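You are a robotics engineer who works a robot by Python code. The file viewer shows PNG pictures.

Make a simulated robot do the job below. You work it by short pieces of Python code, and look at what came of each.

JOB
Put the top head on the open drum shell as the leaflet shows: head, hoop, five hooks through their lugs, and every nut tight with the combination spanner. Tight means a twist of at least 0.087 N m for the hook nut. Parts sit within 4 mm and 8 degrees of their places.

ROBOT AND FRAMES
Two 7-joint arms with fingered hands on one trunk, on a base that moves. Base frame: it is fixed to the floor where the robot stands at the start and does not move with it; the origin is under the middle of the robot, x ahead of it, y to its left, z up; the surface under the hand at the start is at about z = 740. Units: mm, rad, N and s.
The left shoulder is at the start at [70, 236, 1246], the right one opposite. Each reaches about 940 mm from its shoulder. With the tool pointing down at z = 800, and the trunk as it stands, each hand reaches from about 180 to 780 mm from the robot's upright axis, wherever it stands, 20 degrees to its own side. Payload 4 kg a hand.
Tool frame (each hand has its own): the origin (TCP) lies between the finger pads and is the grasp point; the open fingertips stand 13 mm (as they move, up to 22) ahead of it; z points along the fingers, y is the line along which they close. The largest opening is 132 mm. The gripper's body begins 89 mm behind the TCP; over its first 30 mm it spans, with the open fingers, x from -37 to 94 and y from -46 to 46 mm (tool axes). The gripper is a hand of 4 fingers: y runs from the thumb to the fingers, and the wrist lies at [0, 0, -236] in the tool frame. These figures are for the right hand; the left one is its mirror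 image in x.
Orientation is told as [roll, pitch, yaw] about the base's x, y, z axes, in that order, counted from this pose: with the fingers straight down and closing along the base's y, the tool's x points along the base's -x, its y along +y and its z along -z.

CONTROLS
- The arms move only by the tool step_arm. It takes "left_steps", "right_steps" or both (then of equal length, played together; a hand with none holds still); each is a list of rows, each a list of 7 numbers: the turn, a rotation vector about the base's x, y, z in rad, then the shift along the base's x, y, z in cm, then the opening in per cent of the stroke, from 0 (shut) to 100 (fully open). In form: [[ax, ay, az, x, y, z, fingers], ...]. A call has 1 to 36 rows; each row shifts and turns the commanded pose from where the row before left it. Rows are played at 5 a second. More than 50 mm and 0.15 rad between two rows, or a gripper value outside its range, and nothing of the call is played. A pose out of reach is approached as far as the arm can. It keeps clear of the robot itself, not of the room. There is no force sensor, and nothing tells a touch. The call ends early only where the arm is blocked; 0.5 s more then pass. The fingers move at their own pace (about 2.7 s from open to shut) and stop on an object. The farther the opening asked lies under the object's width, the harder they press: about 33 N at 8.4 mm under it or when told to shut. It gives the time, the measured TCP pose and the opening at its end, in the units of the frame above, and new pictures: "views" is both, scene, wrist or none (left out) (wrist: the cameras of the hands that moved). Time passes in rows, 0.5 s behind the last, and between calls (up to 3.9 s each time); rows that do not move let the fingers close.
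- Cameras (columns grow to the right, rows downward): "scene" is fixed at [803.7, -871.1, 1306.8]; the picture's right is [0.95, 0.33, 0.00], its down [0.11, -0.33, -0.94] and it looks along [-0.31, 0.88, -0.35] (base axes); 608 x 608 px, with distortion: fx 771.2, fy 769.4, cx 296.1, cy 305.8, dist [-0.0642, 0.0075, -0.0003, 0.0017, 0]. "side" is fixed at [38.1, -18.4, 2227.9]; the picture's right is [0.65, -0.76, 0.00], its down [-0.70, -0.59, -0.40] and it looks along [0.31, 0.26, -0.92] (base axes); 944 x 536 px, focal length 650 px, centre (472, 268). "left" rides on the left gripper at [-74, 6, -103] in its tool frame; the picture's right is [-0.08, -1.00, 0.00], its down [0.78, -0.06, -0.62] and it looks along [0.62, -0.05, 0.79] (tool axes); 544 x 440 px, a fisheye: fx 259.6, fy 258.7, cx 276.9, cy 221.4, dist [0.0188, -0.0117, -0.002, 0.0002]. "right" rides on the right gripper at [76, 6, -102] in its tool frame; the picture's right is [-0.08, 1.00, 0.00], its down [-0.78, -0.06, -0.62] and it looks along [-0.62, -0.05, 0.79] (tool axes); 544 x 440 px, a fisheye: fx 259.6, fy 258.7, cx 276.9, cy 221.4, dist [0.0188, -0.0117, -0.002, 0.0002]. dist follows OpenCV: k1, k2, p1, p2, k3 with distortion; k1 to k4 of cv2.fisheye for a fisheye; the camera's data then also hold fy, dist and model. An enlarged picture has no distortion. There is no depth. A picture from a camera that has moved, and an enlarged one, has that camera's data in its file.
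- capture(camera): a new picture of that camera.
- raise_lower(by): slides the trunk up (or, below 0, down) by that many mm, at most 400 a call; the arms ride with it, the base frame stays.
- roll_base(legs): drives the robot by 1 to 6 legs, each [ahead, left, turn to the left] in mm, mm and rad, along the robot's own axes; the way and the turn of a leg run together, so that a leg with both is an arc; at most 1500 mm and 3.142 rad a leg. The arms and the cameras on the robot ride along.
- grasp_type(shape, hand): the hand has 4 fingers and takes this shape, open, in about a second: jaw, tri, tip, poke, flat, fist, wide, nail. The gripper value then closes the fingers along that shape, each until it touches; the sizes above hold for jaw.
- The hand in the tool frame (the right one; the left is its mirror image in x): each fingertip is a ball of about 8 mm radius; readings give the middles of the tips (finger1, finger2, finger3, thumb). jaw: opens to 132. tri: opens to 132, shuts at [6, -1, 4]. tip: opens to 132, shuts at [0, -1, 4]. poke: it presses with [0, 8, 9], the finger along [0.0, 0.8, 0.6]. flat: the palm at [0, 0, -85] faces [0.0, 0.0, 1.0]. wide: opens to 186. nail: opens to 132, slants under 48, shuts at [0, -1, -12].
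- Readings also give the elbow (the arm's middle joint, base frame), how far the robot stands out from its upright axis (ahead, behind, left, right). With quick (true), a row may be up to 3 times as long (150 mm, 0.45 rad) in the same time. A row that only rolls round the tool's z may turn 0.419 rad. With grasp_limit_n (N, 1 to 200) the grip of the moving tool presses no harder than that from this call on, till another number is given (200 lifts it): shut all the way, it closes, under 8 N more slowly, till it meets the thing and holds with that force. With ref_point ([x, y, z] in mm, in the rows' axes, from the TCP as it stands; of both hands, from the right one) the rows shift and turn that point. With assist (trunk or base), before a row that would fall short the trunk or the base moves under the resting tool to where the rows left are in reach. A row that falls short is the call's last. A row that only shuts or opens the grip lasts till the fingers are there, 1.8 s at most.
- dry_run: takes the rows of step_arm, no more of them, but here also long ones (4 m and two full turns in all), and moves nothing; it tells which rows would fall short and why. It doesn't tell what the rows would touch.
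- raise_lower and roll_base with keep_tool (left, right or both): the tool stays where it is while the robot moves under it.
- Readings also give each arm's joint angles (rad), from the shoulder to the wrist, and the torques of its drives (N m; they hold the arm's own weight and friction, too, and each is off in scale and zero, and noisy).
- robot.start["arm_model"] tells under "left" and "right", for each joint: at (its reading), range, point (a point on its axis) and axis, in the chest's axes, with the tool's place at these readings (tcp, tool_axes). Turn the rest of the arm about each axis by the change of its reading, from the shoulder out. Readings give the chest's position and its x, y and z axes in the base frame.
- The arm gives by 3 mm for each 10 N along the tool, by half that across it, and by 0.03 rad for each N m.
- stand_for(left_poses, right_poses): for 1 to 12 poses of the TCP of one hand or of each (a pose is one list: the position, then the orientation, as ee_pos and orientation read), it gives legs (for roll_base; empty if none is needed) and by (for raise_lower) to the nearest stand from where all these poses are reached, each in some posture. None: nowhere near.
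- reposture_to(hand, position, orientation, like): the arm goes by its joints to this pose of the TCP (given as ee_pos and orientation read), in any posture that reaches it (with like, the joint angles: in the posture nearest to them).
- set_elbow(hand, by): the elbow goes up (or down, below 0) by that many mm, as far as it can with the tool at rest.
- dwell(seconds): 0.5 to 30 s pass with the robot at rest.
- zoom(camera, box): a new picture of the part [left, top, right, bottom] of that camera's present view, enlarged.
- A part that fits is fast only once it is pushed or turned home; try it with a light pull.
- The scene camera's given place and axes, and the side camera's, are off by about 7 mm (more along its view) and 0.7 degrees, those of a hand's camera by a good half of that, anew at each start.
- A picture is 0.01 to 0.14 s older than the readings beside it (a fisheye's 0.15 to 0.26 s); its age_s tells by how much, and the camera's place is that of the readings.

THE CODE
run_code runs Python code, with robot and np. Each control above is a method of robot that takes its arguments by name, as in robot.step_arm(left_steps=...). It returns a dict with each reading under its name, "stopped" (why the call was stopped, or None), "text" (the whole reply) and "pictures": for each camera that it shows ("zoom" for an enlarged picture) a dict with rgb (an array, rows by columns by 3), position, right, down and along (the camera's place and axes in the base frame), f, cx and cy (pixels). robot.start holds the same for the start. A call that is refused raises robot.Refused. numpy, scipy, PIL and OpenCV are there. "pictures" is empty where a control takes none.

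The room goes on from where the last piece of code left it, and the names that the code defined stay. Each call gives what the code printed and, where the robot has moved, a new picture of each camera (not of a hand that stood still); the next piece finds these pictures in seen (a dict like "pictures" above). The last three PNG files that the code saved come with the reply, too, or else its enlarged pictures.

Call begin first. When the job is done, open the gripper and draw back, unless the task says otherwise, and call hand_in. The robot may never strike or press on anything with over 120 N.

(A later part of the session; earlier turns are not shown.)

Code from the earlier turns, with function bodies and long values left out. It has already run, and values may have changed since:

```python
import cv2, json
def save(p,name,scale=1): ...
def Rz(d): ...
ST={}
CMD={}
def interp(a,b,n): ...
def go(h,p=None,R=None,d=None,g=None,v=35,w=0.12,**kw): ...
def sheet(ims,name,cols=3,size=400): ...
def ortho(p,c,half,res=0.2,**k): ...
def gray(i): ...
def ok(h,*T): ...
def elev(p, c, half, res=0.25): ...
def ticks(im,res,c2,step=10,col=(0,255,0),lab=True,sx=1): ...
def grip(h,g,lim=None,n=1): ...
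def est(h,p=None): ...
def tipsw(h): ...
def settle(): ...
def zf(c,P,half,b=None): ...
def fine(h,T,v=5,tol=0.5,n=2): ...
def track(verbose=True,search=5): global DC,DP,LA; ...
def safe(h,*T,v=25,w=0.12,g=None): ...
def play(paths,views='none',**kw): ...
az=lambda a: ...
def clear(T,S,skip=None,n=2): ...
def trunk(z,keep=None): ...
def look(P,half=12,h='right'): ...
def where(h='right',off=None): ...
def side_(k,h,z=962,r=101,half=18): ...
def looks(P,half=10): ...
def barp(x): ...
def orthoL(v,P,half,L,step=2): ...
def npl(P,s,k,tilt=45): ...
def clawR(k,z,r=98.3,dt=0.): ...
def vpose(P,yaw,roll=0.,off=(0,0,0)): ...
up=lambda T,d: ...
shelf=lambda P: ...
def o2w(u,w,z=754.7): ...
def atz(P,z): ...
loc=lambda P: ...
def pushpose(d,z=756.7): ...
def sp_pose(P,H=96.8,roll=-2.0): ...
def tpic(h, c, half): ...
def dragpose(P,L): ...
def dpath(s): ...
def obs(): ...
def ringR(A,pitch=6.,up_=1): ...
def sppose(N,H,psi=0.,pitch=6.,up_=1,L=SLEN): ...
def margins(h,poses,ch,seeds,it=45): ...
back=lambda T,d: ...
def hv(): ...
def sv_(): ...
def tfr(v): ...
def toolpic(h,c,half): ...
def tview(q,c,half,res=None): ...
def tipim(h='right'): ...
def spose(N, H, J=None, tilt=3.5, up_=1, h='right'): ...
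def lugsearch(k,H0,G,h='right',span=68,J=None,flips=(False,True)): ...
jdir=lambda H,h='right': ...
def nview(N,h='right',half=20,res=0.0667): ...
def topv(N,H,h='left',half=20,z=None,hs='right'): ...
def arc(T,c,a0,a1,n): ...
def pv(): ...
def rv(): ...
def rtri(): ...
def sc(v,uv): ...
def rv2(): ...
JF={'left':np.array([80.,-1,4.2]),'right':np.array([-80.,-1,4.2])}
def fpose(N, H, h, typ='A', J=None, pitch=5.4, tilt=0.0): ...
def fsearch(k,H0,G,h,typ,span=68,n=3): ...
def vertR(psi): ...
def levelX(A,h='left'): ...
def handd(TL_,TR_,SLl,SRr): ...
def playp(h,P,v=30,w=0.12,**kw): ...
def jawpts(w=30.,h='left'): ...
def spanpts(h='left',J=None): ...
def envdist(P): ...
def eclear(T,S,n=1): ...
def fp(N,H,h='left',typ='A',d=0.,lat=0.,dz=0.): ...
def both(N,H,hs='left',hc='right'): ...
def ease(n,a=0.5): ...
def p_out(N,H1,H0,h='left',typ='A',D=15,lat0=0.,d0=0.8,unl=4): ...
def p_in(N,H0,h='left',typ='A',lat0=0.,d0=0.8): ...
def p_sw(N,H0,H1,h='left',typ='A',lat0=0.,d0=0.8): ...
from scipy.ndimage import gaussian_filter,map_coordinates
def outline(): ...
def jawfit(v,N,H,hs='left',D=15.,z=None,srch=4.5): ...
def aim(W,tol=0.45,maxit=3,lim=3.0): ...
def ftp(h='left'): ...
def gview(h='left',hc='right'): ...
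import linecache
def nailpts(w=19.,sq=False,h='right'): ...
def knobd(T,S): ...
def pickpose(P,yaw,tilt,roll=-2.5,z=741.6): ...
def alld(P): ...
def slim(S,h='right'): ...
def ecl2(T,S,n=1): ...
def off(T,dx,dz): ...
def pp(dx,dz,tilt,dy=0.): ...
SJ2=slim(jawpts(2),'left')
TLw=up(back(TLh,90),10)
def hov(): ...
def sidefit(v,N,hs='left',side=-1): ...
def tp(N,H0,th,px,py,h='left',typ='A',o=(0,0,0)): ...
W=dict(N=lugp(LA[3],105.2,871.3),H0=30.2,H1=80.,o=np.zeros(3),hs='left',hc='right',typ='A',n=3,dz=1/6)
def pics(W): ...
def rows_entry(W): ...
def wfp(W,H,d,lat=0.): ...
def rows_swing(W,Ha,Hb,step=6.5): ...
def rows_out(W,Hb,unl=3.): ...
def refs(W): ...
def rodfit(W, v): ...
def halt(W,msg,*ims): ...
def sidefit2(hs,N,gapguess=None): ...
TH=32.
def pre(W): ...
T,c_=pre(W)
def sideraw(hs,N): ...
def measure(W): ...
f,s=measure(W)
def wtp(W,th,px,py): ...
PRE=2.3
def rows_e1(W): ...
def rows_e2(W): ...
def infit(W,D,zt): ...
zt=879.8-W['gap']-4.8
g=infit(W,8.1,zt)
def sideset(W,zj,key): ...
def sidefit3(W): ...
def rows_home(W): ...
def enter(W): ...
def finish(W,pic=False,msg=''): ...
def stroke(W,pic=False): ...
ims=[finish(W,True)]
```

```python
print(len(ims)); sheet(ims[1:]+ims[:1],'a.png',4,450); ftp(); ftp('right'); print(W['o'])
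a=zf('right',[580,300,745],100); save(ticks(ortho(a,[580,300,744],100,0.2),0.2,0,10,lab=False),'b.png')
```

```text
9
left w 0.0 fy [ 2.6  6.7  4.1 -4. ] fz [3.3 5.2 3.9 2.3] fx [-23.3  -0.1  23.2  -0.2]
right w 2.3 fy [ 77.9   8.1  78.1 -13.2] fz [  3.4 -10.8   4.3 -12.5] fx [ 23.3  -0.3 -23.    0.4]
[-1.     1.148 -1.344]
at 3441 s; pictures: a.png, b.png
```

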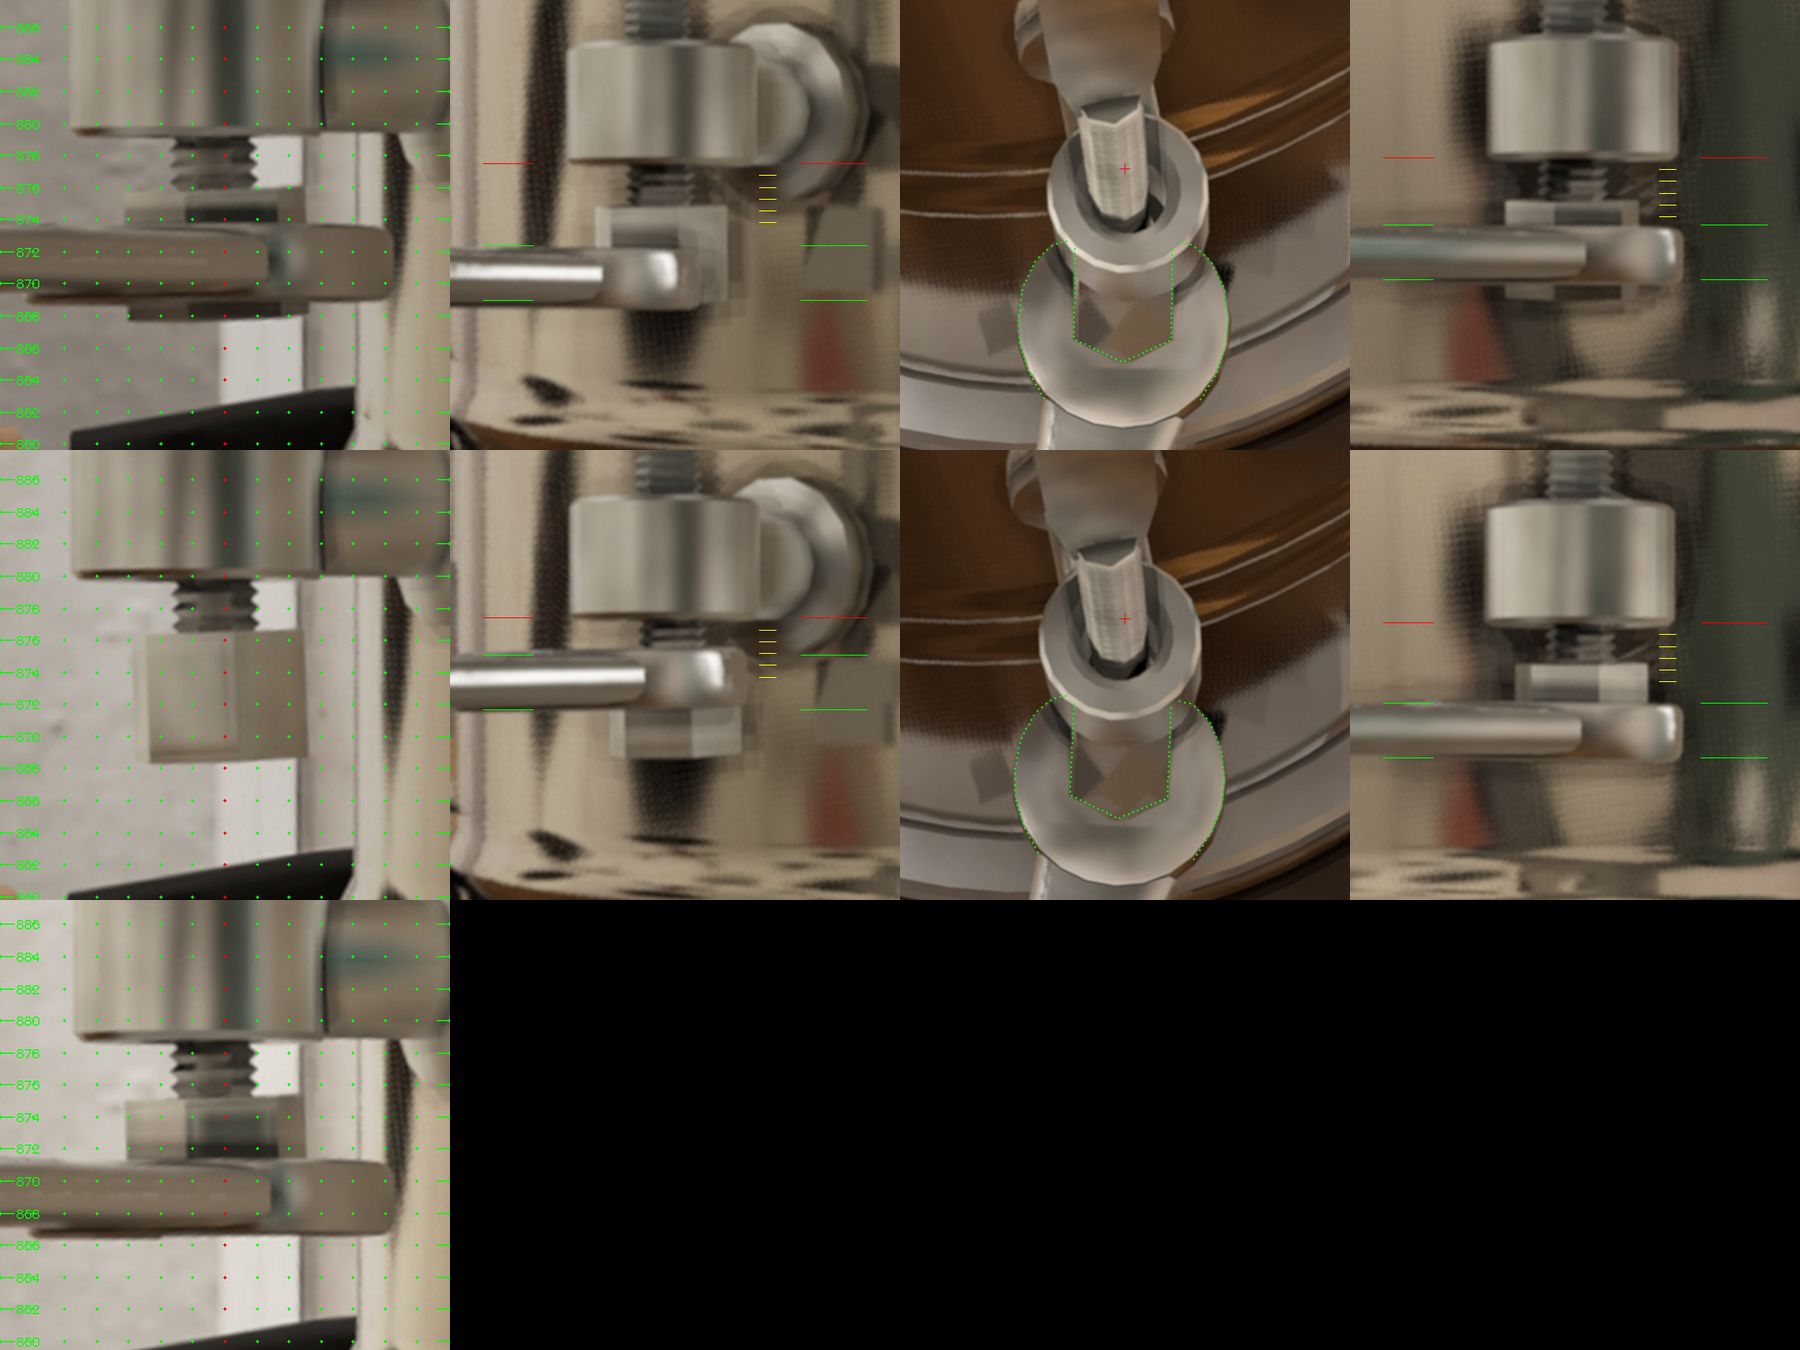

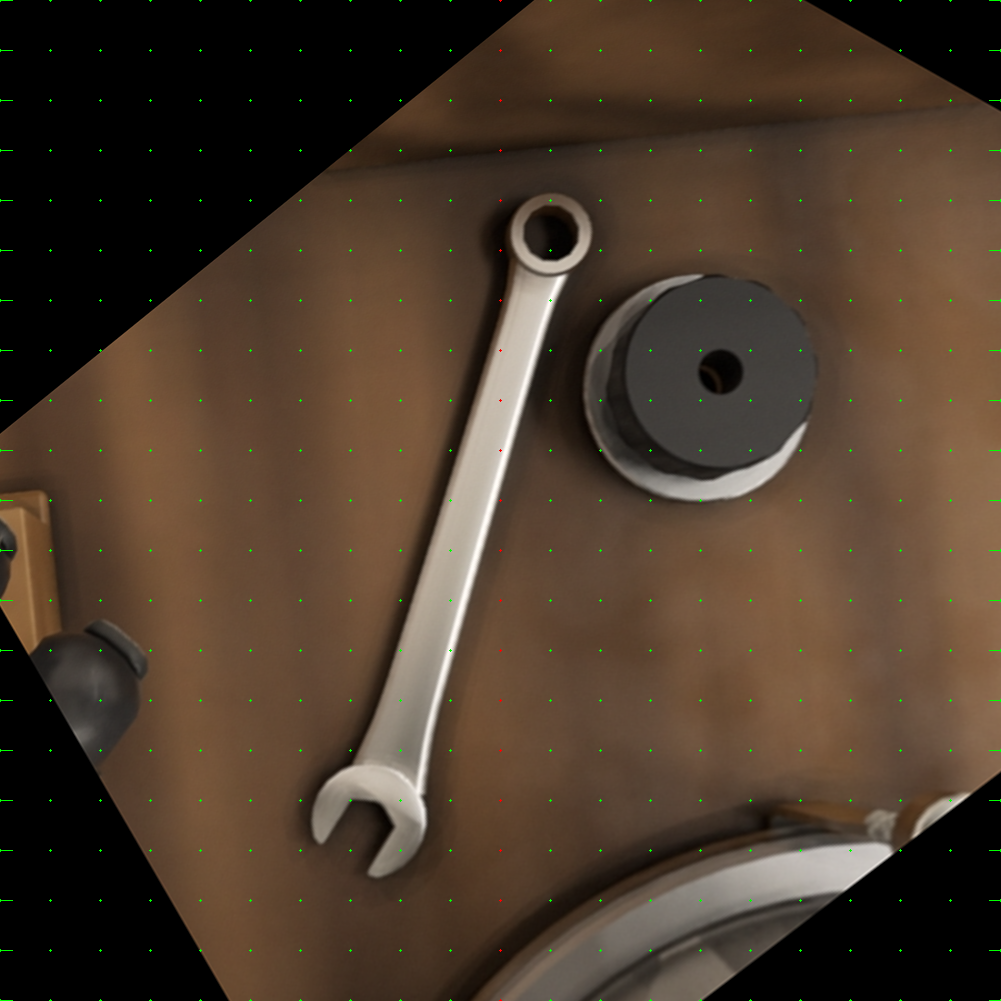

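```python
ks=[k for k in linecache.cache if k.startswith('code')]
hits=[(int(k[4:]),''.join(linecache.getlines(k))) for k in ks]
hits.sort()
print([i for i,L in hits if 'nutpose' in L or 'def ' in L and i>250 and i<340])
for i,L in hits:
    if 322<=i<=336: print('-----',i); print(L[:1000])
```

```text
[210, 211, 212, 219, 221, 222, 223, 238, 241, 243, 247, 256, 259, 260, 261, 263, 269, 270, 276, 279, 284, 287, 289, 295, 297, 300, 309, 310, 314, 315, 316, 324, 336, 337, 339, 341, 343, 344, 349, 469]
----- 322
ims=[]
for s in (-2,16):
    go('left',*npl(Pc,s,3),v=3,w=0.05); print(where('left',NTL).round(1),ST['left_fingertips'][1],ST['left_fingertips'][3]); ims.append(look(R3+[0,0,2],10,'left'))
go('left',*npl(Pc+[0,0,-3.3],16,3),v=0.5); print(where('left',NTL).round(1),ST['left_fingertips'][1],ST['left_fingertips'][3]); ims.append(look(R3+[0,0,2],10,'left'))
ims.append(clawv(3,'right'))
sheet(ims,'a.png',cols=2,size=450)

----- 323
go('left',*npl(Pc+[0,0,-2.0],14,3),v=1)
grip('left',12.5,n=3); settle()
go('left',*npl(Pc+[0,0,-6]+35*az(55),12,3),v=6)
grip('right',14,n=3); go('right',d=[0,0,18],v=5)
ims=[look(R3+[0,0,2],10,'left'),looks(R3+[0,0,2],10),clawv(3,'right')]
sheet(ims,'a.png',cols=3,size=500)
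go('right',d=[0,0,70],v=20); safe('right',(np.array([337,127,1050.]),Rz(42)@R0),v=30)
safe('left',T3,v=20)
drive(-30,450,-17,'left'); safe('left',T2,v=20,w=0.1); print(ST['left_elbow'])
drive(-120,380,-5,'left'); safe('left',WL[1],v=20,w=0.1); trunk(1345,'left')
drive(-262,252,15,'left'); show('left'); show('right'); track()

----- 324
NL=np.array([273.0,416.6,756.])
safe('left',WL[0],nutpose(NL+[0,0,90],185.5,45,'left'),nutpose(NL+[0,0,25],185.5,45,'left'),v=20,w=0.1)
print(fine('left',nutpose(NL+[0,0,15],185.5,45,'left'),v=4)); print(where('left',NO).round(1),ST['left_fingertips'])
sheet([nv(NL+[0,0,8],14,'left'),sidev(NL+[0,0,8],20,185.5)[1]],'a.png',cols=2,size=600)
for a in (LA[4]+36,LA[4]-36):
    T=nutpose(lugp(a,RL_,841),a,45,'left',NTL); print(a,clear(T,SLh,n=4))

----- 325
go('left',d=1.8*az(185.5)-1.3*az(275.5),v=1)
go('left',d=[0,0,-9.0],v=2); print(where('left',NO).round(1),tipsw('left')[[0,2]].round(1))
sheet([nv(NL+[0,0,4],14,'left'),sidev(NL+[0,0,4],20,185.5)[1]],'a.png',cols=2,size=600)

----- 326
go('left',d=2.5*az(275.5)+[0,0,-0.5],v=0.5); ims=[nv(NL+[0,0,4],14,'left')]
grip('left',8,lim=2,n=3); settle(); print(ST['left_fingertips'],ST['left_grip_width'])
ims+=[nv(NL+[0,0,4],14,'left'),sidev(NL+[0,0,4],20,185.5)[1]]
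sheet(ims,'a.png',cols=3,size=500)

----- 327
grip('left',4,lim=3,n=4); settle(); print(ST['left_fingertips'],ST['left_grip_width'])
ims=[nv(NL+[0,0,4],14,'left'),sidev(NL+[0,0,4],20,185.5)[1]]
go('left',d=[0,0,3],v=0.7); settle(); print(ST['left_fingertips'],ST['left_grip_width']); ims+=[nv(NL+[0,0,6],14,'left')]
sheet(ims,'a.png',cols=3,size=500)

----- 328
go('left',d=[0,0,20],v=5); P=where('left',NTL); ims=[nv(P,14,'left'),sidev(P,20,185.5)[1]]
go('left',d=[0,0,50],v=10); safe('left',*WL,v=15,w=0.07)
drive(-130,360,0,'left',turn_first=True); show('left'); show('right')
R4=lugp(LA[4],RL_,872.5)
W=[npl(R4+55*az(120)+[0,0,-8],6,4),npl(R4+20*az(114)+[0,0,-8],0,4),npl(R4+[0,0,-4],-22,4),npl(R4,16,4)]
safe('left',*W[:2],v=10,w=0.06); print(dry('left',*W[2:]))
safe('right',(np.array([380,200,1070.]),Rz(95)@R0),clawR(4,1030),v=25); safe('right',clawR(4,975),v=12); show('right')
ims+=[clawv(4,'right'),look(R4+[0,0,3],16,'left')]
sheet(ims,'a.png',cols=2,size=500)

----- 329
print(fine('right',clawR(4,962,dt=0.0,r=98.0),v=2))
grip('right',0,lim=7,n=3); print(ST['right_fingertips'][1],ST['right_fingertips'][3])
Pc=R4+np.array([0,0,-1.5])-1.0*az(114.5)+1.3*az(204.5)
ims=[clawv(4,'right')]
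go('left',*npl(Pc,0,4),v=3)
go('left',*npl(Pc,16,4),v=3,w=0.06); print(where('left',NTL).round(1),Pc); ims.append(look(R4,10,'left'))
for s in (4,-8,-20): go('left',*npl(Pc,s,4),v=3,w=0.06)
print(where('left',NTL).round(1)); ims.append(look(R4,10,'left'))
sheet(ims,'a.png',cols=3,size=500)

----- 330
Pc=Pc+[0.7,1.7,0]; ims=[]
for s in (-8,4,16): go('left',*npl(Pc,s,4),v=3,w=0.06)
print(where('left',NTL).round(1),Pc); ims.append(look(R4,10,'left'))
for s in (4,-8,-20): go('left',*npl(Pc,s,4),v=3,w=0.06)
print(where('left',NTL).round(1)); ims.append(look(R4,10,'left'))
sheet(ims,'a.png',cols=2,size=500)

----- 331
Pc=Pc+[-2.3,0.0,1.0]; go('left',*npl(Pc,-20,4),v=0.7); upd(robot.dwell(seconds=1))
print(where('left',NTL).round(1),Pc); ims=[look(R4,10,'left')]
sheet(ims,'a.png',cols=1,size=500); show('left')

----- 332
Pc=Pc+[0.4,0.7,0]; ims=[]
for dz in (2.0,1.6):
    Pc=Pc+[0,0,dz]; go('left',*npl(Pc,-20,4),v=0.6); print(where('left',NTL).round(1),ST['left_fingertips'][1],ST['left_fingertips'][3]); ims+=[look(R4+[0,0,2],10,'left')]
sheet(ims,'a.png',cols=2,size=500); print(Pc)

----- 333
Pc=Pc+[0.5,0,0]; ims=[]
for dz in (1.3,1.0,0.8):
    Pc=Pc+[0,0,dz]; go('left',*npl(Pc,-20,4),v=0.5); print(where('left',NTL).round(1),ST['left_fingertips'][1],ST['left_fingertips'][3]); ims+=[look(R4+[0,0,2],10,'left')]
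sheet(ims,'a.png',cols=3,size=500); print(Pc)

----- 334
ims=[]; Pc=Pc+[0.6,-0.3,-1.3]
for s in (-2,16):
    go('left',*npl(Pc,s,4),v=3,w=0.05); print(where('left',NTL).round(1),ST['left_fingertips'][1],ST['left_fingertips'][3]); ims.append(look(R4+[0,0,2],10,'left'))
go('left',*npl(Pc+[0,0,-3.3],16,4),v=0.5); print(where('left',NTL).round(1),ST['left_fingertips'][1],ST['left_fingertips'][3]); ims.append(look(R4+[0,0,2],10,'left'))
ims.append(clawv(4,'right'))
sheet(ims,'a.png',cols=2,size=450)

----- 335
grip('left',12.5,n=3); settle()
go('left',*npl(Pc+[0,0,-6]+35*az(127),12,4),v=6)
grip('right',14,n=3); go('right',d=[0,0,18],v=5)
ims=[look(R4+[0,0,2],10,'left'),clawv(4,'right')]
go('right',d=[0,0,80],v=20)
c=np.array([632,0,757.]); v=zf('side',c,85); ims.append(gridlines(ortho(v,c,(85,60),0.2),c,0.2,10))
save(ims[-1],'b.png'); sheet(ims[:2],'a.png',cols=2,size=450); save(zf('scene',c,70),'c.png',1.4)
print(time.strftime('%H:%M:%S', time.gmtime()))

----- 336
safe('left',npl(lugp(125,230,900),10,4),nutpose([300,540,1000.],110,15,'left'),(np.array([330,600,1100.]),Rz(90)@R0),v=25,w=0.1)
safe('right',(np.array([400,130,1070.]),Rz(98)@R0),v=30)
shape('right','tri'); grip('right',12,lim=15,n=2); settle(); print('tri',ST['right_fingertips'],ST['right_grip_width'])
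shape('left','jaw'); grip('left',12,lim=15,n=2); settle(); print('jaw',ST['left_fingertips'],ST['left_grip_width'])
t,R=est('right'); tl,Rl=est('left')
sheet([zf('scene',t+[0,0,60],110),zf('scene',tl+[0,0,60],110),capf('right'),capf('left')],'a.png',cols=2,size=600)
SC=np.array([635.5,0,756.4])
G=[g for g in itertools.product([-100,-60,-20],[140,200,260,320],[1200,1250,1300],[0,10,20])]
HM=np.array([305,467,757.7])
PS=[nutpose(SC+[13,0,3],188.6,25),(SC-[16,0,0],Rz(98.6)@R0),(SC+[-60,30,200],Rz(98.6)@R0),(np.array([420,230,1010.]),Rz(97)@R0),(HM+[0,0,200],Rz(95.5)@R0),(HM,Rz(95.5)@R0)]
M,Q=bsearch('right',PS,G,SEEDS); top(G,M,Q,5)
M,Q=bsearch('right',PS[:3],G,SEEDS); top(G,M,Q,5)
at 3441 s; pictures: none, as the robot has not moved
```

```python
grip('left',20,lim=7); T=CMD['left']
Tn=(T[0]+az(50)*30,T[1]); safe('left',Tn,up(TLw,30),v=25)
grip('right',14,n=2); go('right',d=[0,0,25],v=8); go('right',d=[0,0,30],v=20); track()
SPJ=np.array([516.0,327.3,743.]); SPR=np.array([633.2,289.7,744.]); su=(SPR-SPJ)/np.linalg.norm(SPR-SPJ); SPaz=np.degrees(np.arctan2(su[1],su[0])); print(SPaz)
def picksearch(hands=('right',),ss=(40,45,50,55),n=10):
    res=[]
    for h in hands:
      So_,Sq_=slim(nailpts(19,False,h),h),slim(nailpts(2,True,h),h); Sm=So_.copy(); Sm[30:60]=0.5*(So_[30:60]+Sq_[30:60])
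      for yaw in (SPaz,SPaz+180):
       for dy in (-10,0,10):
        for s in ss:
          for tilt in (-12,-8,-4,0,4,8,12):
            T=pickpose(SPJ+su*s,yaw+dy,tilt); m=[]
            for S_ in (So_,Sm): m+=[clear(T,S_,n=1)[0],ecl2(T,S_)[0],(float(knobd(T,S_)[0]),'knob',knobd(T,S_)[1])]
            m.sort(); res.append((m[0][0],h,round(yaw),dy,s,tilt,m[:3]))
    res.sort(key=lambda r:-r[0])
    for r in res[:n]: print(r[1:])
picksearch(); picksearch(('left',),n=4)
```

```text
drum [414.093 227.711   1.012] change [-0.117 -0.02   0.008] res 0.07 [0.79, 0.86, 0.95]
-17.78723379094079
('right', 162, 10, 55, -4, [(2.8, 'lowrod2', 39), (3.3, 'lowrod2', 37), (4.0, 'shelf', 87)])
('right', 162, 10, 55, 0, [(0.4, 'lowrod2', 37), (0.7, 'lowrod2', 38), (9.4, 'knob', 53)])
('right', 162, 10, 50, -8, [(-2.2, 'shelf', 87), (-2.2, 'shelf', 87), (-0.5, 'lowrod2', 39)])
('right', 162, 10, 50, -4, [(-2.2, 'lowrod2', 39), (-1.6, 'lowrod2', 37), (4.1, 'shelf', 87)])
('right', 162, 10, 55, -8, [(-2.2, 'shelf', 87), (-2.2, 'shelf', 87), (4.5, 'lowrod2', 39)])
('right', 162, 10, 55, 4, [(-2.4, 'lowrod2', 37), (-1.3, 'lowrod2', 38), (9.3, 'block', 9)])
('right', -18, -10, 50, 12, [(-2.6, 'block', 53), (-2.6, 'shelf', 44), (15.3, 'lowrod2', 9)])
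('right', 162, 10, 50, 0, [(-4.5, 'lowrod2', 37), (-4.0, 'lowrod2', 38), (8.3, 'block', 9)])
('right', -18, -10, 50, 8, [(-4.7, 'block', 53), (-2.0, 'shelf', 44), (14.1, 'lowrod2', 9)])
('right', 162, 10, 55, 8, [(-5.1, 'lowrod2', 37), (-3.2, 'lowrod2', 38), (8.8, 'block', 9)])
('left', 162, 10, 55, -8, [(4.5, 'lowrod2', 54), (4.9, 'hook3', 88), (5.8, 'knob', 37)])
('left', 162, 10, 55, -4, [(2.8, 'lowrod2', 54), (3.3, 'lowrod2', 52), (7.7, 'knob', 38)])
('left', 162, 10, 50, -12, [(1.3, 'lowrod2', 54), (3.4, 'shelf', 83), (3.4, 'shelf', 83)])
('left', 162, 10, 55, 0, [(0.4, 'lowrod2', 52), (0.7, 'lowrod2', 53), (9.4, 'knob', 38)])
at 3449 s; pictures: scene, right, left, side, 7322_zoom.png
```

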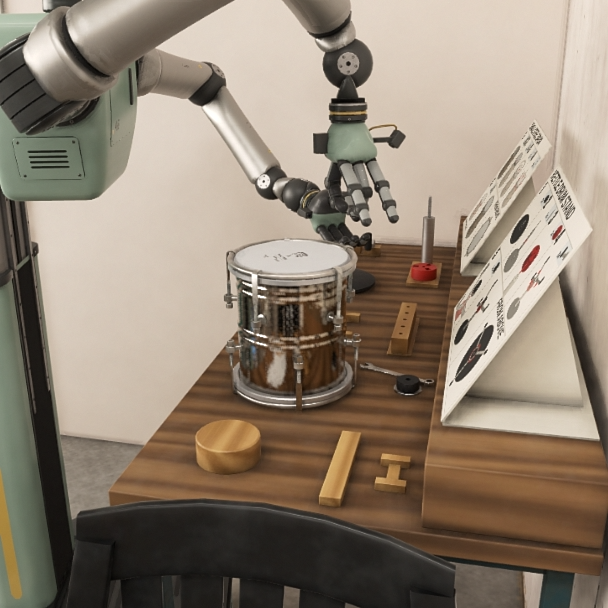

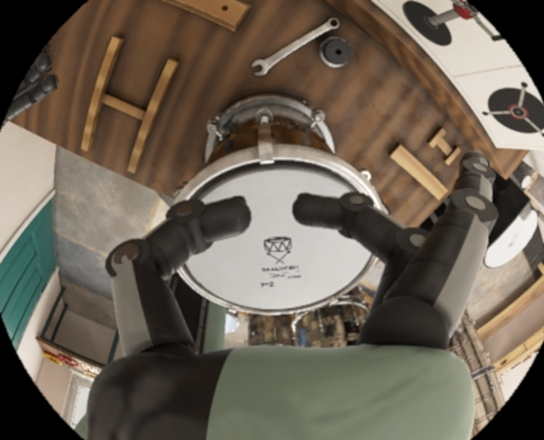

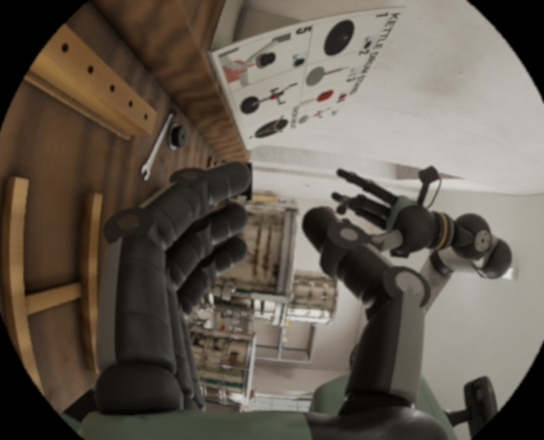

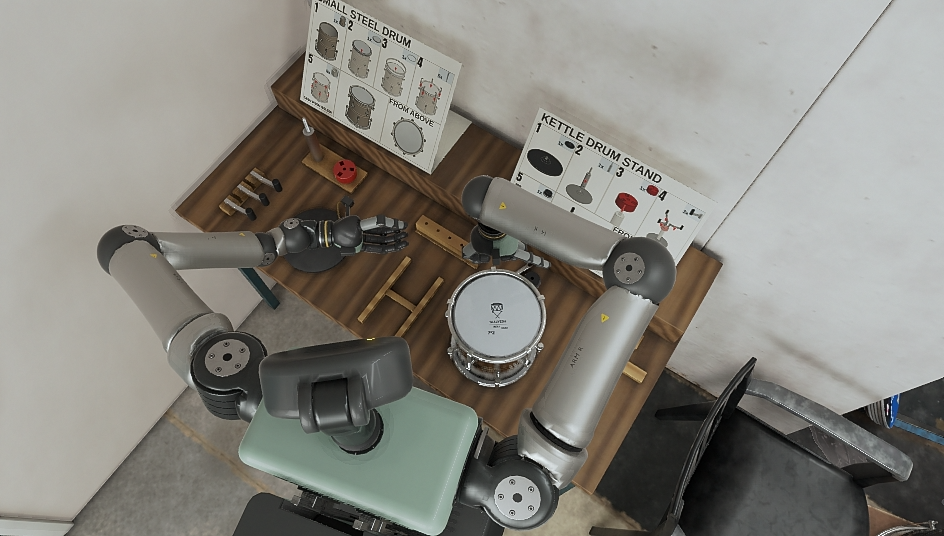

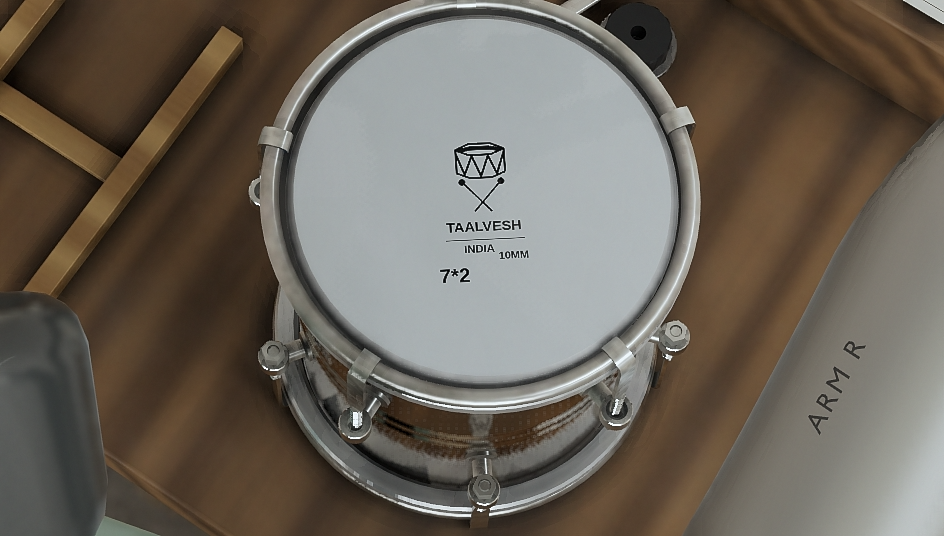

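```python
So=slim(nailpts(21)); Sq=slim(nailpts(2,True)); Sm=So.copy(); Sm[30:60]=0.5*(So[30:60]+Sq[30:60])
def mclear(T,SS): return min(min(clear(T,S_,n=1)[0],ecl2(T,S_)[0],(float(knobd(T,S_)[0]),'knob',0)) for S_ in SS)
res=[(mclear(pickpose(SPJ+su*s,SPaz+180+dy,tilt),(So,Sm)),dy,s,tilt) for dy in (12,15,18) for s in (50,53,56) for tilt in (-4,-2,0,2,4)]
res.sort(reverse=True); print(*res[:6],sep='\n')
_,dy,s_,tilt=res[0]; PN=SPJ+su*s_; YW=SPaz+180+dy
for dz in (200,170,140,120,100,80,60,40,25,12):
    r_=sorted([(mclear(pickpose(PN+[dx,dy2,0],YW,tl,z=741.6+dz),(So,)),dx,dy2,tl) for dx in (0,6,12,18) for dy2 in (0,) for tl in (tilt,tilt-4)],reverse=True); print(dz,r_[0],mclear(pickpose(PN,YW,tilt,z=741.6+dz),(So,)))
```

```text
((5.8, 'knob', 0), 15, 56, 2)
((5.2, 'lowrod2', 38), 12, 56, -2)
((5.0, 'hook3', 86), 18, 53, 4)
((4.9, 'knob', 0), 15, 56, 0)
((4.8, 'lowrod2', 36), 15, 53, 0)
((4.6, 'knob', 0), 18, 56, 4)
200 ((34.3, 'hoop', 41), 18, 0, -2) (14.5, 'hoop', 39)
170 ((34.3, 'hoop', 38), 18, 0, -2) (13.9, 'hoop', 37)
140 ((37.9, 'hoop', 34), 18, 0, -2) (17.1, 'hoop', 33)
120 ((34.3, 'hook3', 85), 18, 0, -2) (9.9, 'hook3', 85)
100 ((33.8, 'hook3', 85), 18, 0, -2) (9.6, 'hook3', 86)
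80 ((29.7, 'low2', 39), 18, 0, -2) (9.6, 'hook3', 86)
60 ((24.8, 'low2', 38), 18, 0, -2) (4.8, 'low2', 37)
40 ((20.6, 'low2', 36), 18, 0, 2) (2.6, 'low2', 36)
25 ((12.4, 'knob', 0), 12, 0, 2) (3.3, 'low2', 36)
12 ((9.3, 'lowrod2', 36), 0, 0, -2) (6.0, 'lowrod2', 36)
at 3449 s; pictures: none, as the robot has not moved
```

```python
def pq(dx,dz,tl,yw=None,dy=0.): return pickpose(PN+[dx,dy,0],YW if yw is None else yw,tl,z=741.6+dz)
way=[(18,260,0),(18,60,-1),(13,30,1),(7,20,2),(2,10,2),(0,0,2)]
def dense(f,way,step=6):
    PP=[]
    for a,b in zip(way[:-1],way[1:]): PP+=interp(f(*a),f(*b),max(2,int(abs(a[1]-b[1])//step)))
    return PP
print(min(mclear(T,(So,)) for T in dense(pq,way))); assert min(mclear(T,(So,)) for T in dense(pq,way))[0]>4
grip('right',16,n=1); safe('right',pq(18,290,0),pq(*way[0]),v=25); assert ok('right',*[pq(*w) for w in way])
go('right',*pq(*way[1]),v=14); go('right',*pq(*way[2]),v=7); print(fine('right',pq(*way[3]),v=4))
v=zf('right',PN,45); kw=dict(ex=Rz(-90)@su,ey=-su)
sheet([ticks(ortho(v,[*PN[:2],745.0],35,0.1,**kw),0.1,0,2,lab=False),zf('scene',[570,287,830],130)],'a.png',2,700)
```

```text
(6.0, 'lowrod2', 36)
[-0.334 -0.136 -0.518]
at 3461 s; pictures: scene, right, side, a.png
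```

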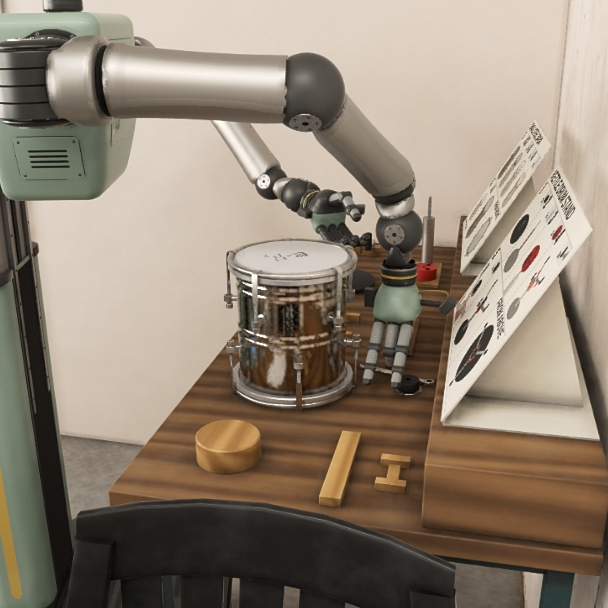

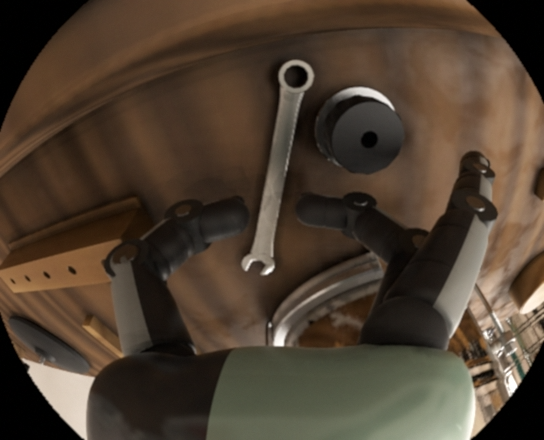

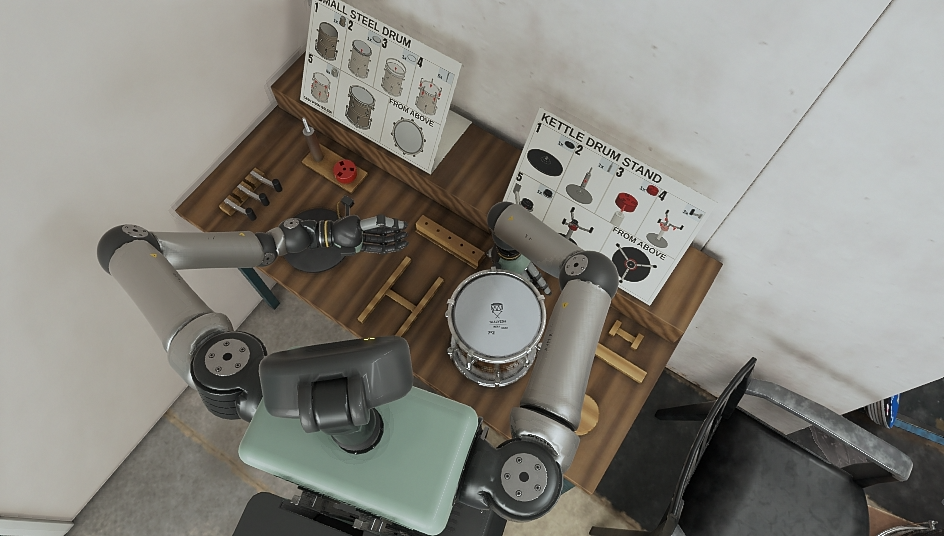

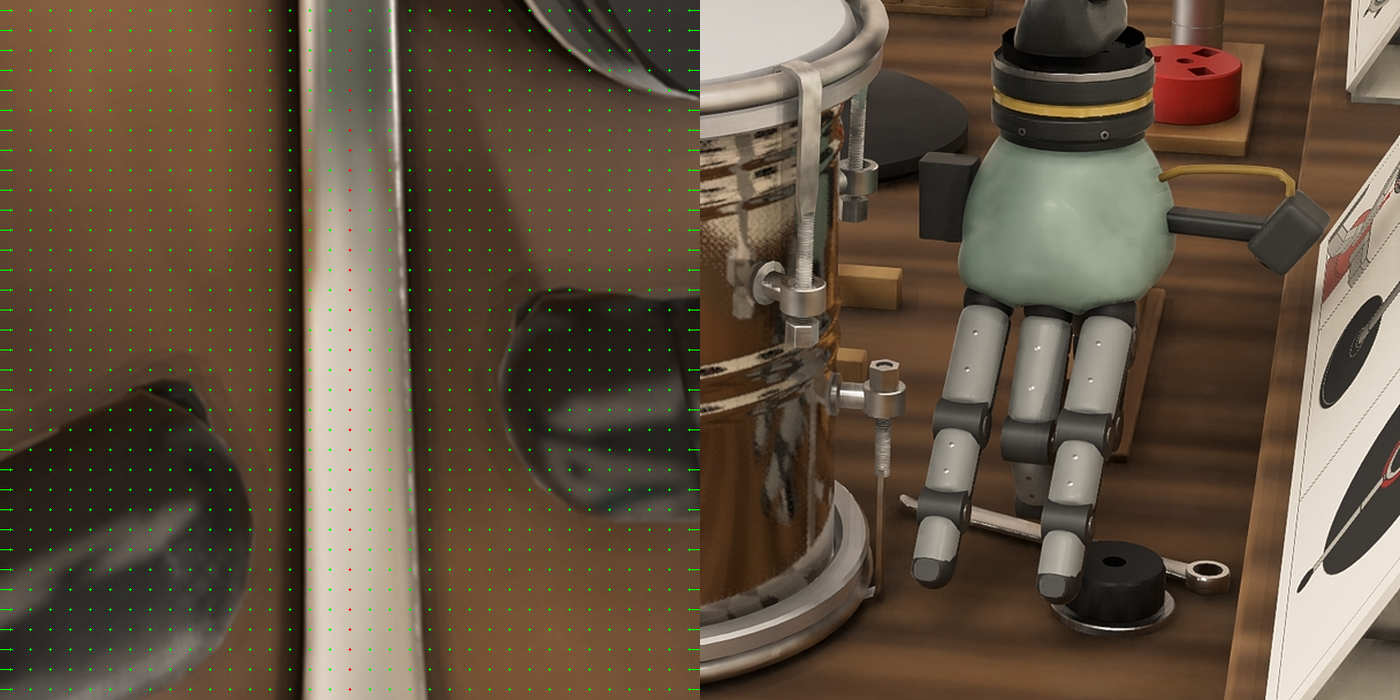

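```python
PN=PN-Rz(90)@su*0.3
go('right',*pq(2,10,2),v=3); print(fine('right',pq(0,4,2),v=2)); go('right',*pq(0,0,2),v=1.5); settle(); print(tipsw('right')[[1,3]]-PN)
ims=[zf('right',PN,30)]
grip('right',0,5,4); settle(); ftp('right'); ims.append(zf('right',PN,30))
go('right',*pq(1.5,7,2),v=2); settle(); ftp('right'); ims+=[zf('right',PN+[0,0,7],70),zf('scene',PN+[10,0,9],80)]
sheet(ims,'a.png',2,600)
```

```text
[-0.044 -0.231  0.339]
[[ -1.382 -19.096   6.468]
 [  0.463  20.322   6.732]]
right w 4.2 fy [ 89.    8.9  91.  -14. ] fz [ -2.9 -10.   -3.2 -12. ] fx [ 22.8   0.5 -23.8   0.1]
right w 3.8 fy [ 83.4   8.   84.6 -14. ] fz [  1.6 -11.3   0.  -12. ] fx [ 23.5   0.2 -23.1   0.1]
at 3470 s; pictures: scene, right, side, a.png
```

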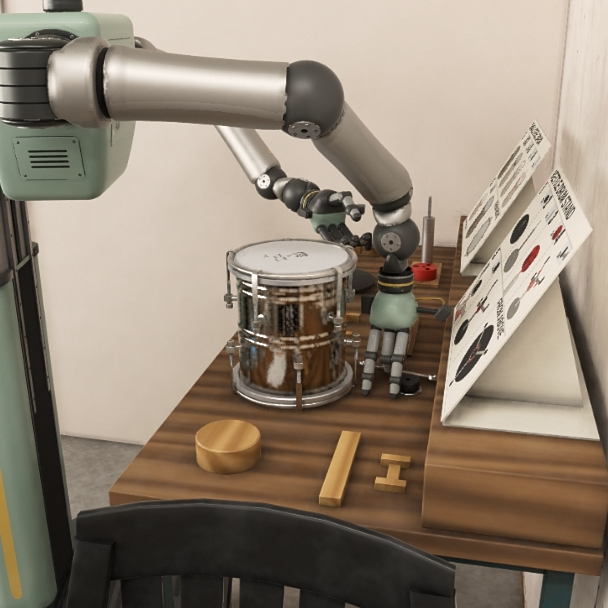

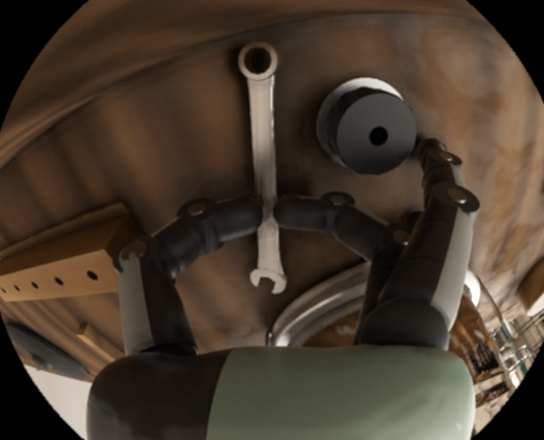

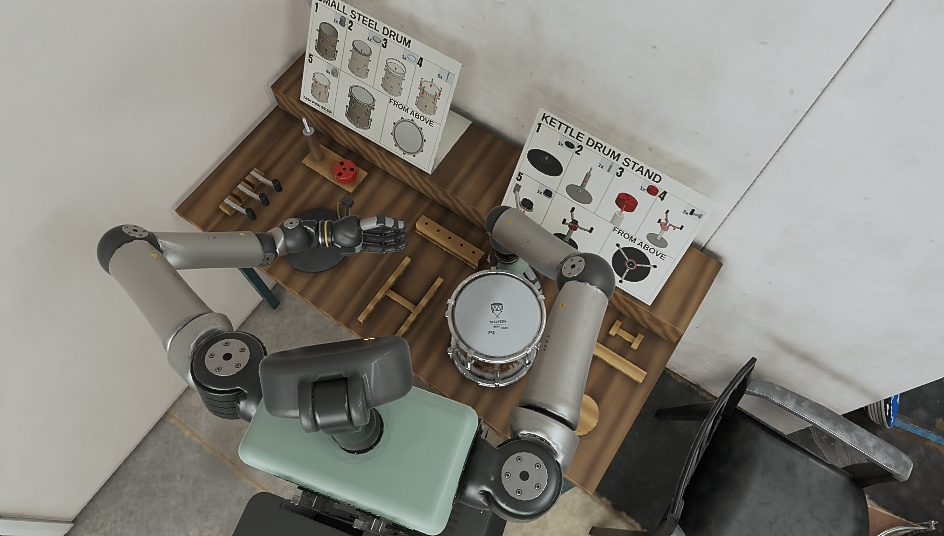

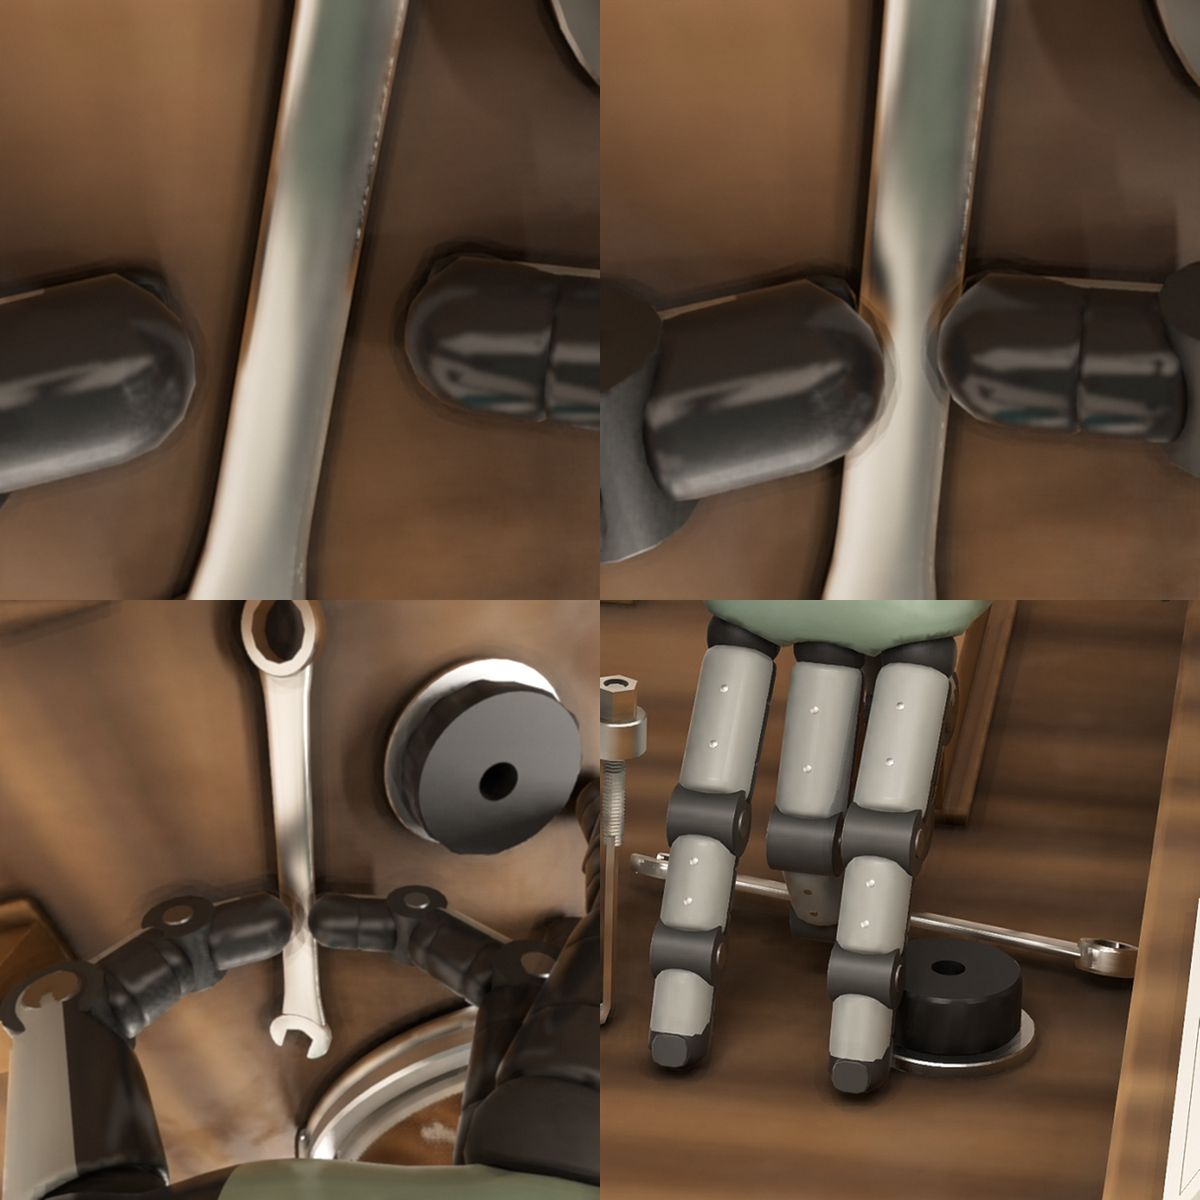

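```python
go('right',*pq(0,1.0,2),v=1.5); grip('right',14,5,2); settle()
v=zf('right',PN,45); u2=az(YW+180); a=ticks(ortho(v,[*PN[:2],745.0],35,0.1,ex=Rz(-90)@u2,ey=-u2),0.1,0,2,lab=False)
go('right',*pq(0,0,2),v=1); settle(); print(tipsw('right')[[1,3]]-PN); sheet([a,zf('scene',PN+[10,0,5],80)],'a.png',2,700)
```

```text
[[ -0.98  -18.434   7.135]
 [  1.094  18.865   7.562]]
at 3475 s; pictures: scene, right, side, a.png
```

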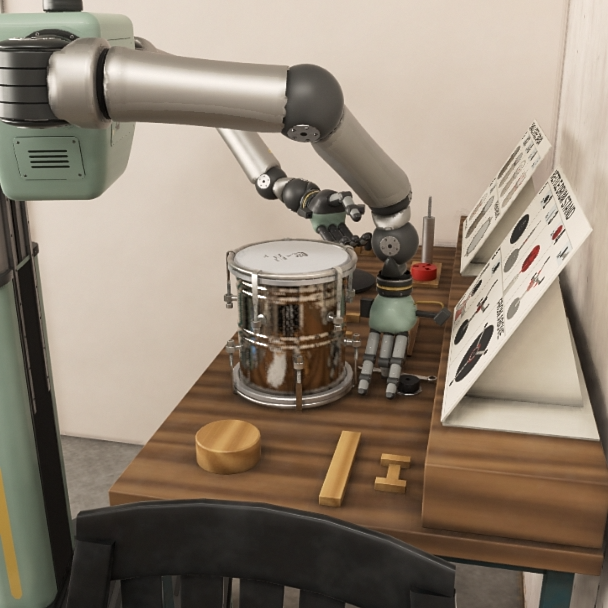

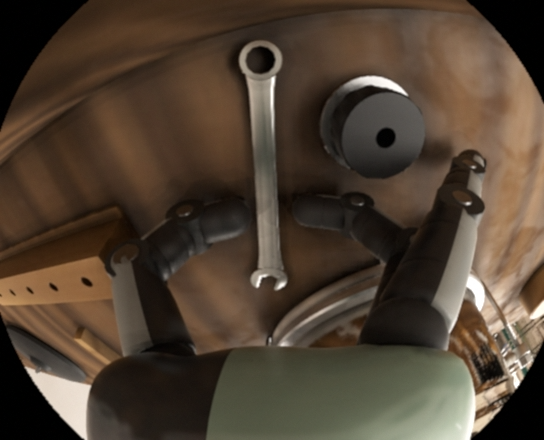

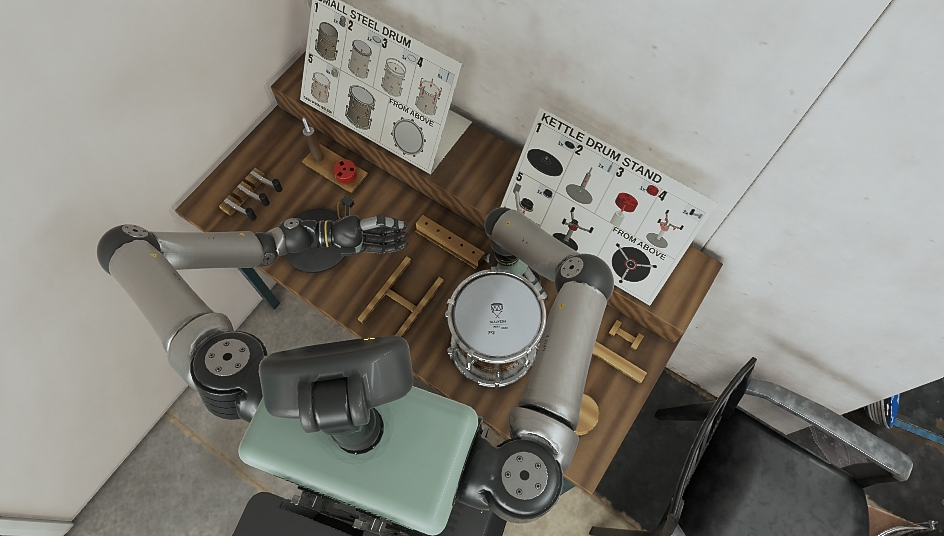

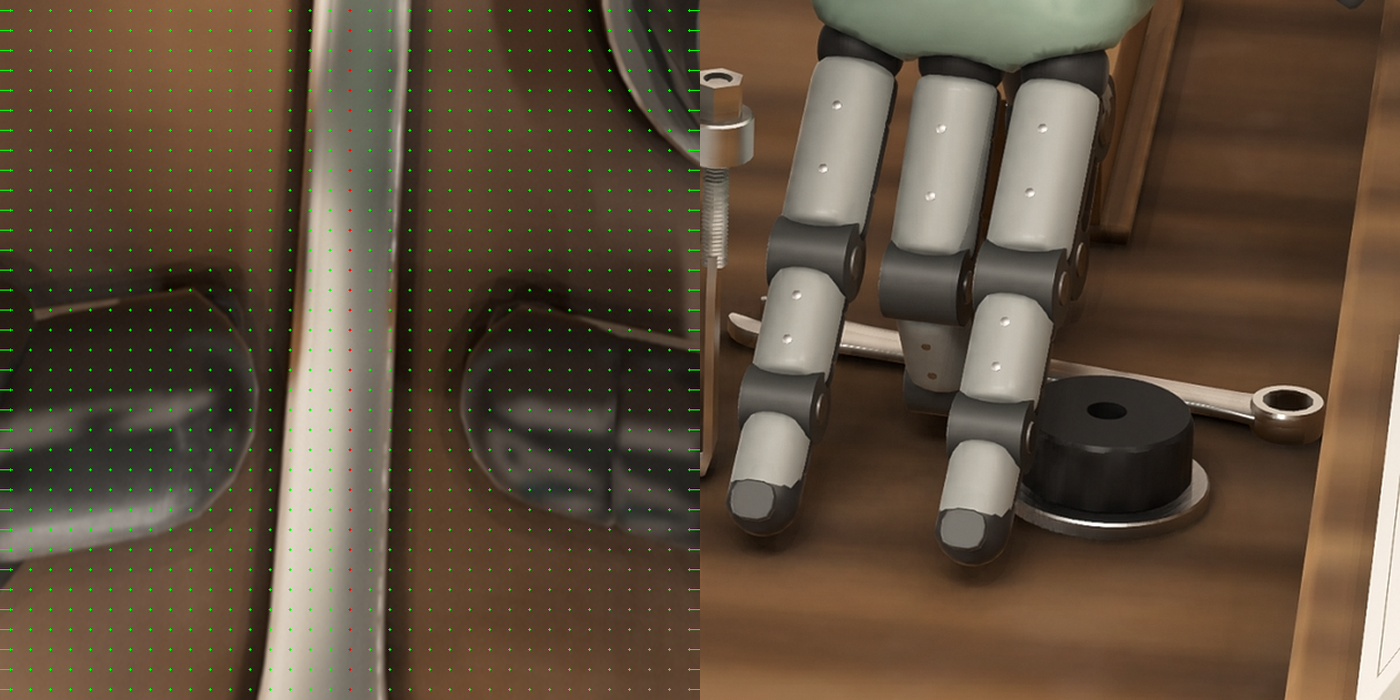

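```python
PN=PN+Rz(90)@u2*1.2; YW-=1.5
go('right',*pq(0,2,2),v=1); go('right',*pq(0,-0.7,2),v=1); settle(); print(tipsw('right')[[1,3]]-PN)
ims=[zf('right',PN,30)]
grip('right',0,5,4); settle(); ftp('right'); ims.append(zf('right',PN,30))
go('right',*pq(1.5,9,2),v=2); settle(); ftp('right'); ims+=[zf('right',PN+[0,0,7],70),zf('scene',PN+[10,0,9],80)]
sheet(ims,'a.png',2,600)
```

```text
[[ -1.95  -17.856   6.151]
 [  1.108  18.06    6.16 ]]
right w 3.7 fy [ 90.    9.6  91.9 -13.3] fz [ -2.5  -9.4  -4.5 -13. ] fx [ 23.6   0.  -23.4   0.3]
right w 3.4 fy [ 85.3   9.6  83.8 -13.3] fz [ -0.4  -9.4   2.3 -13. ] fx [ 22.7   0.  -22.6   0.3]
at 3481 s; pictures: scene, right, side, a.png
```

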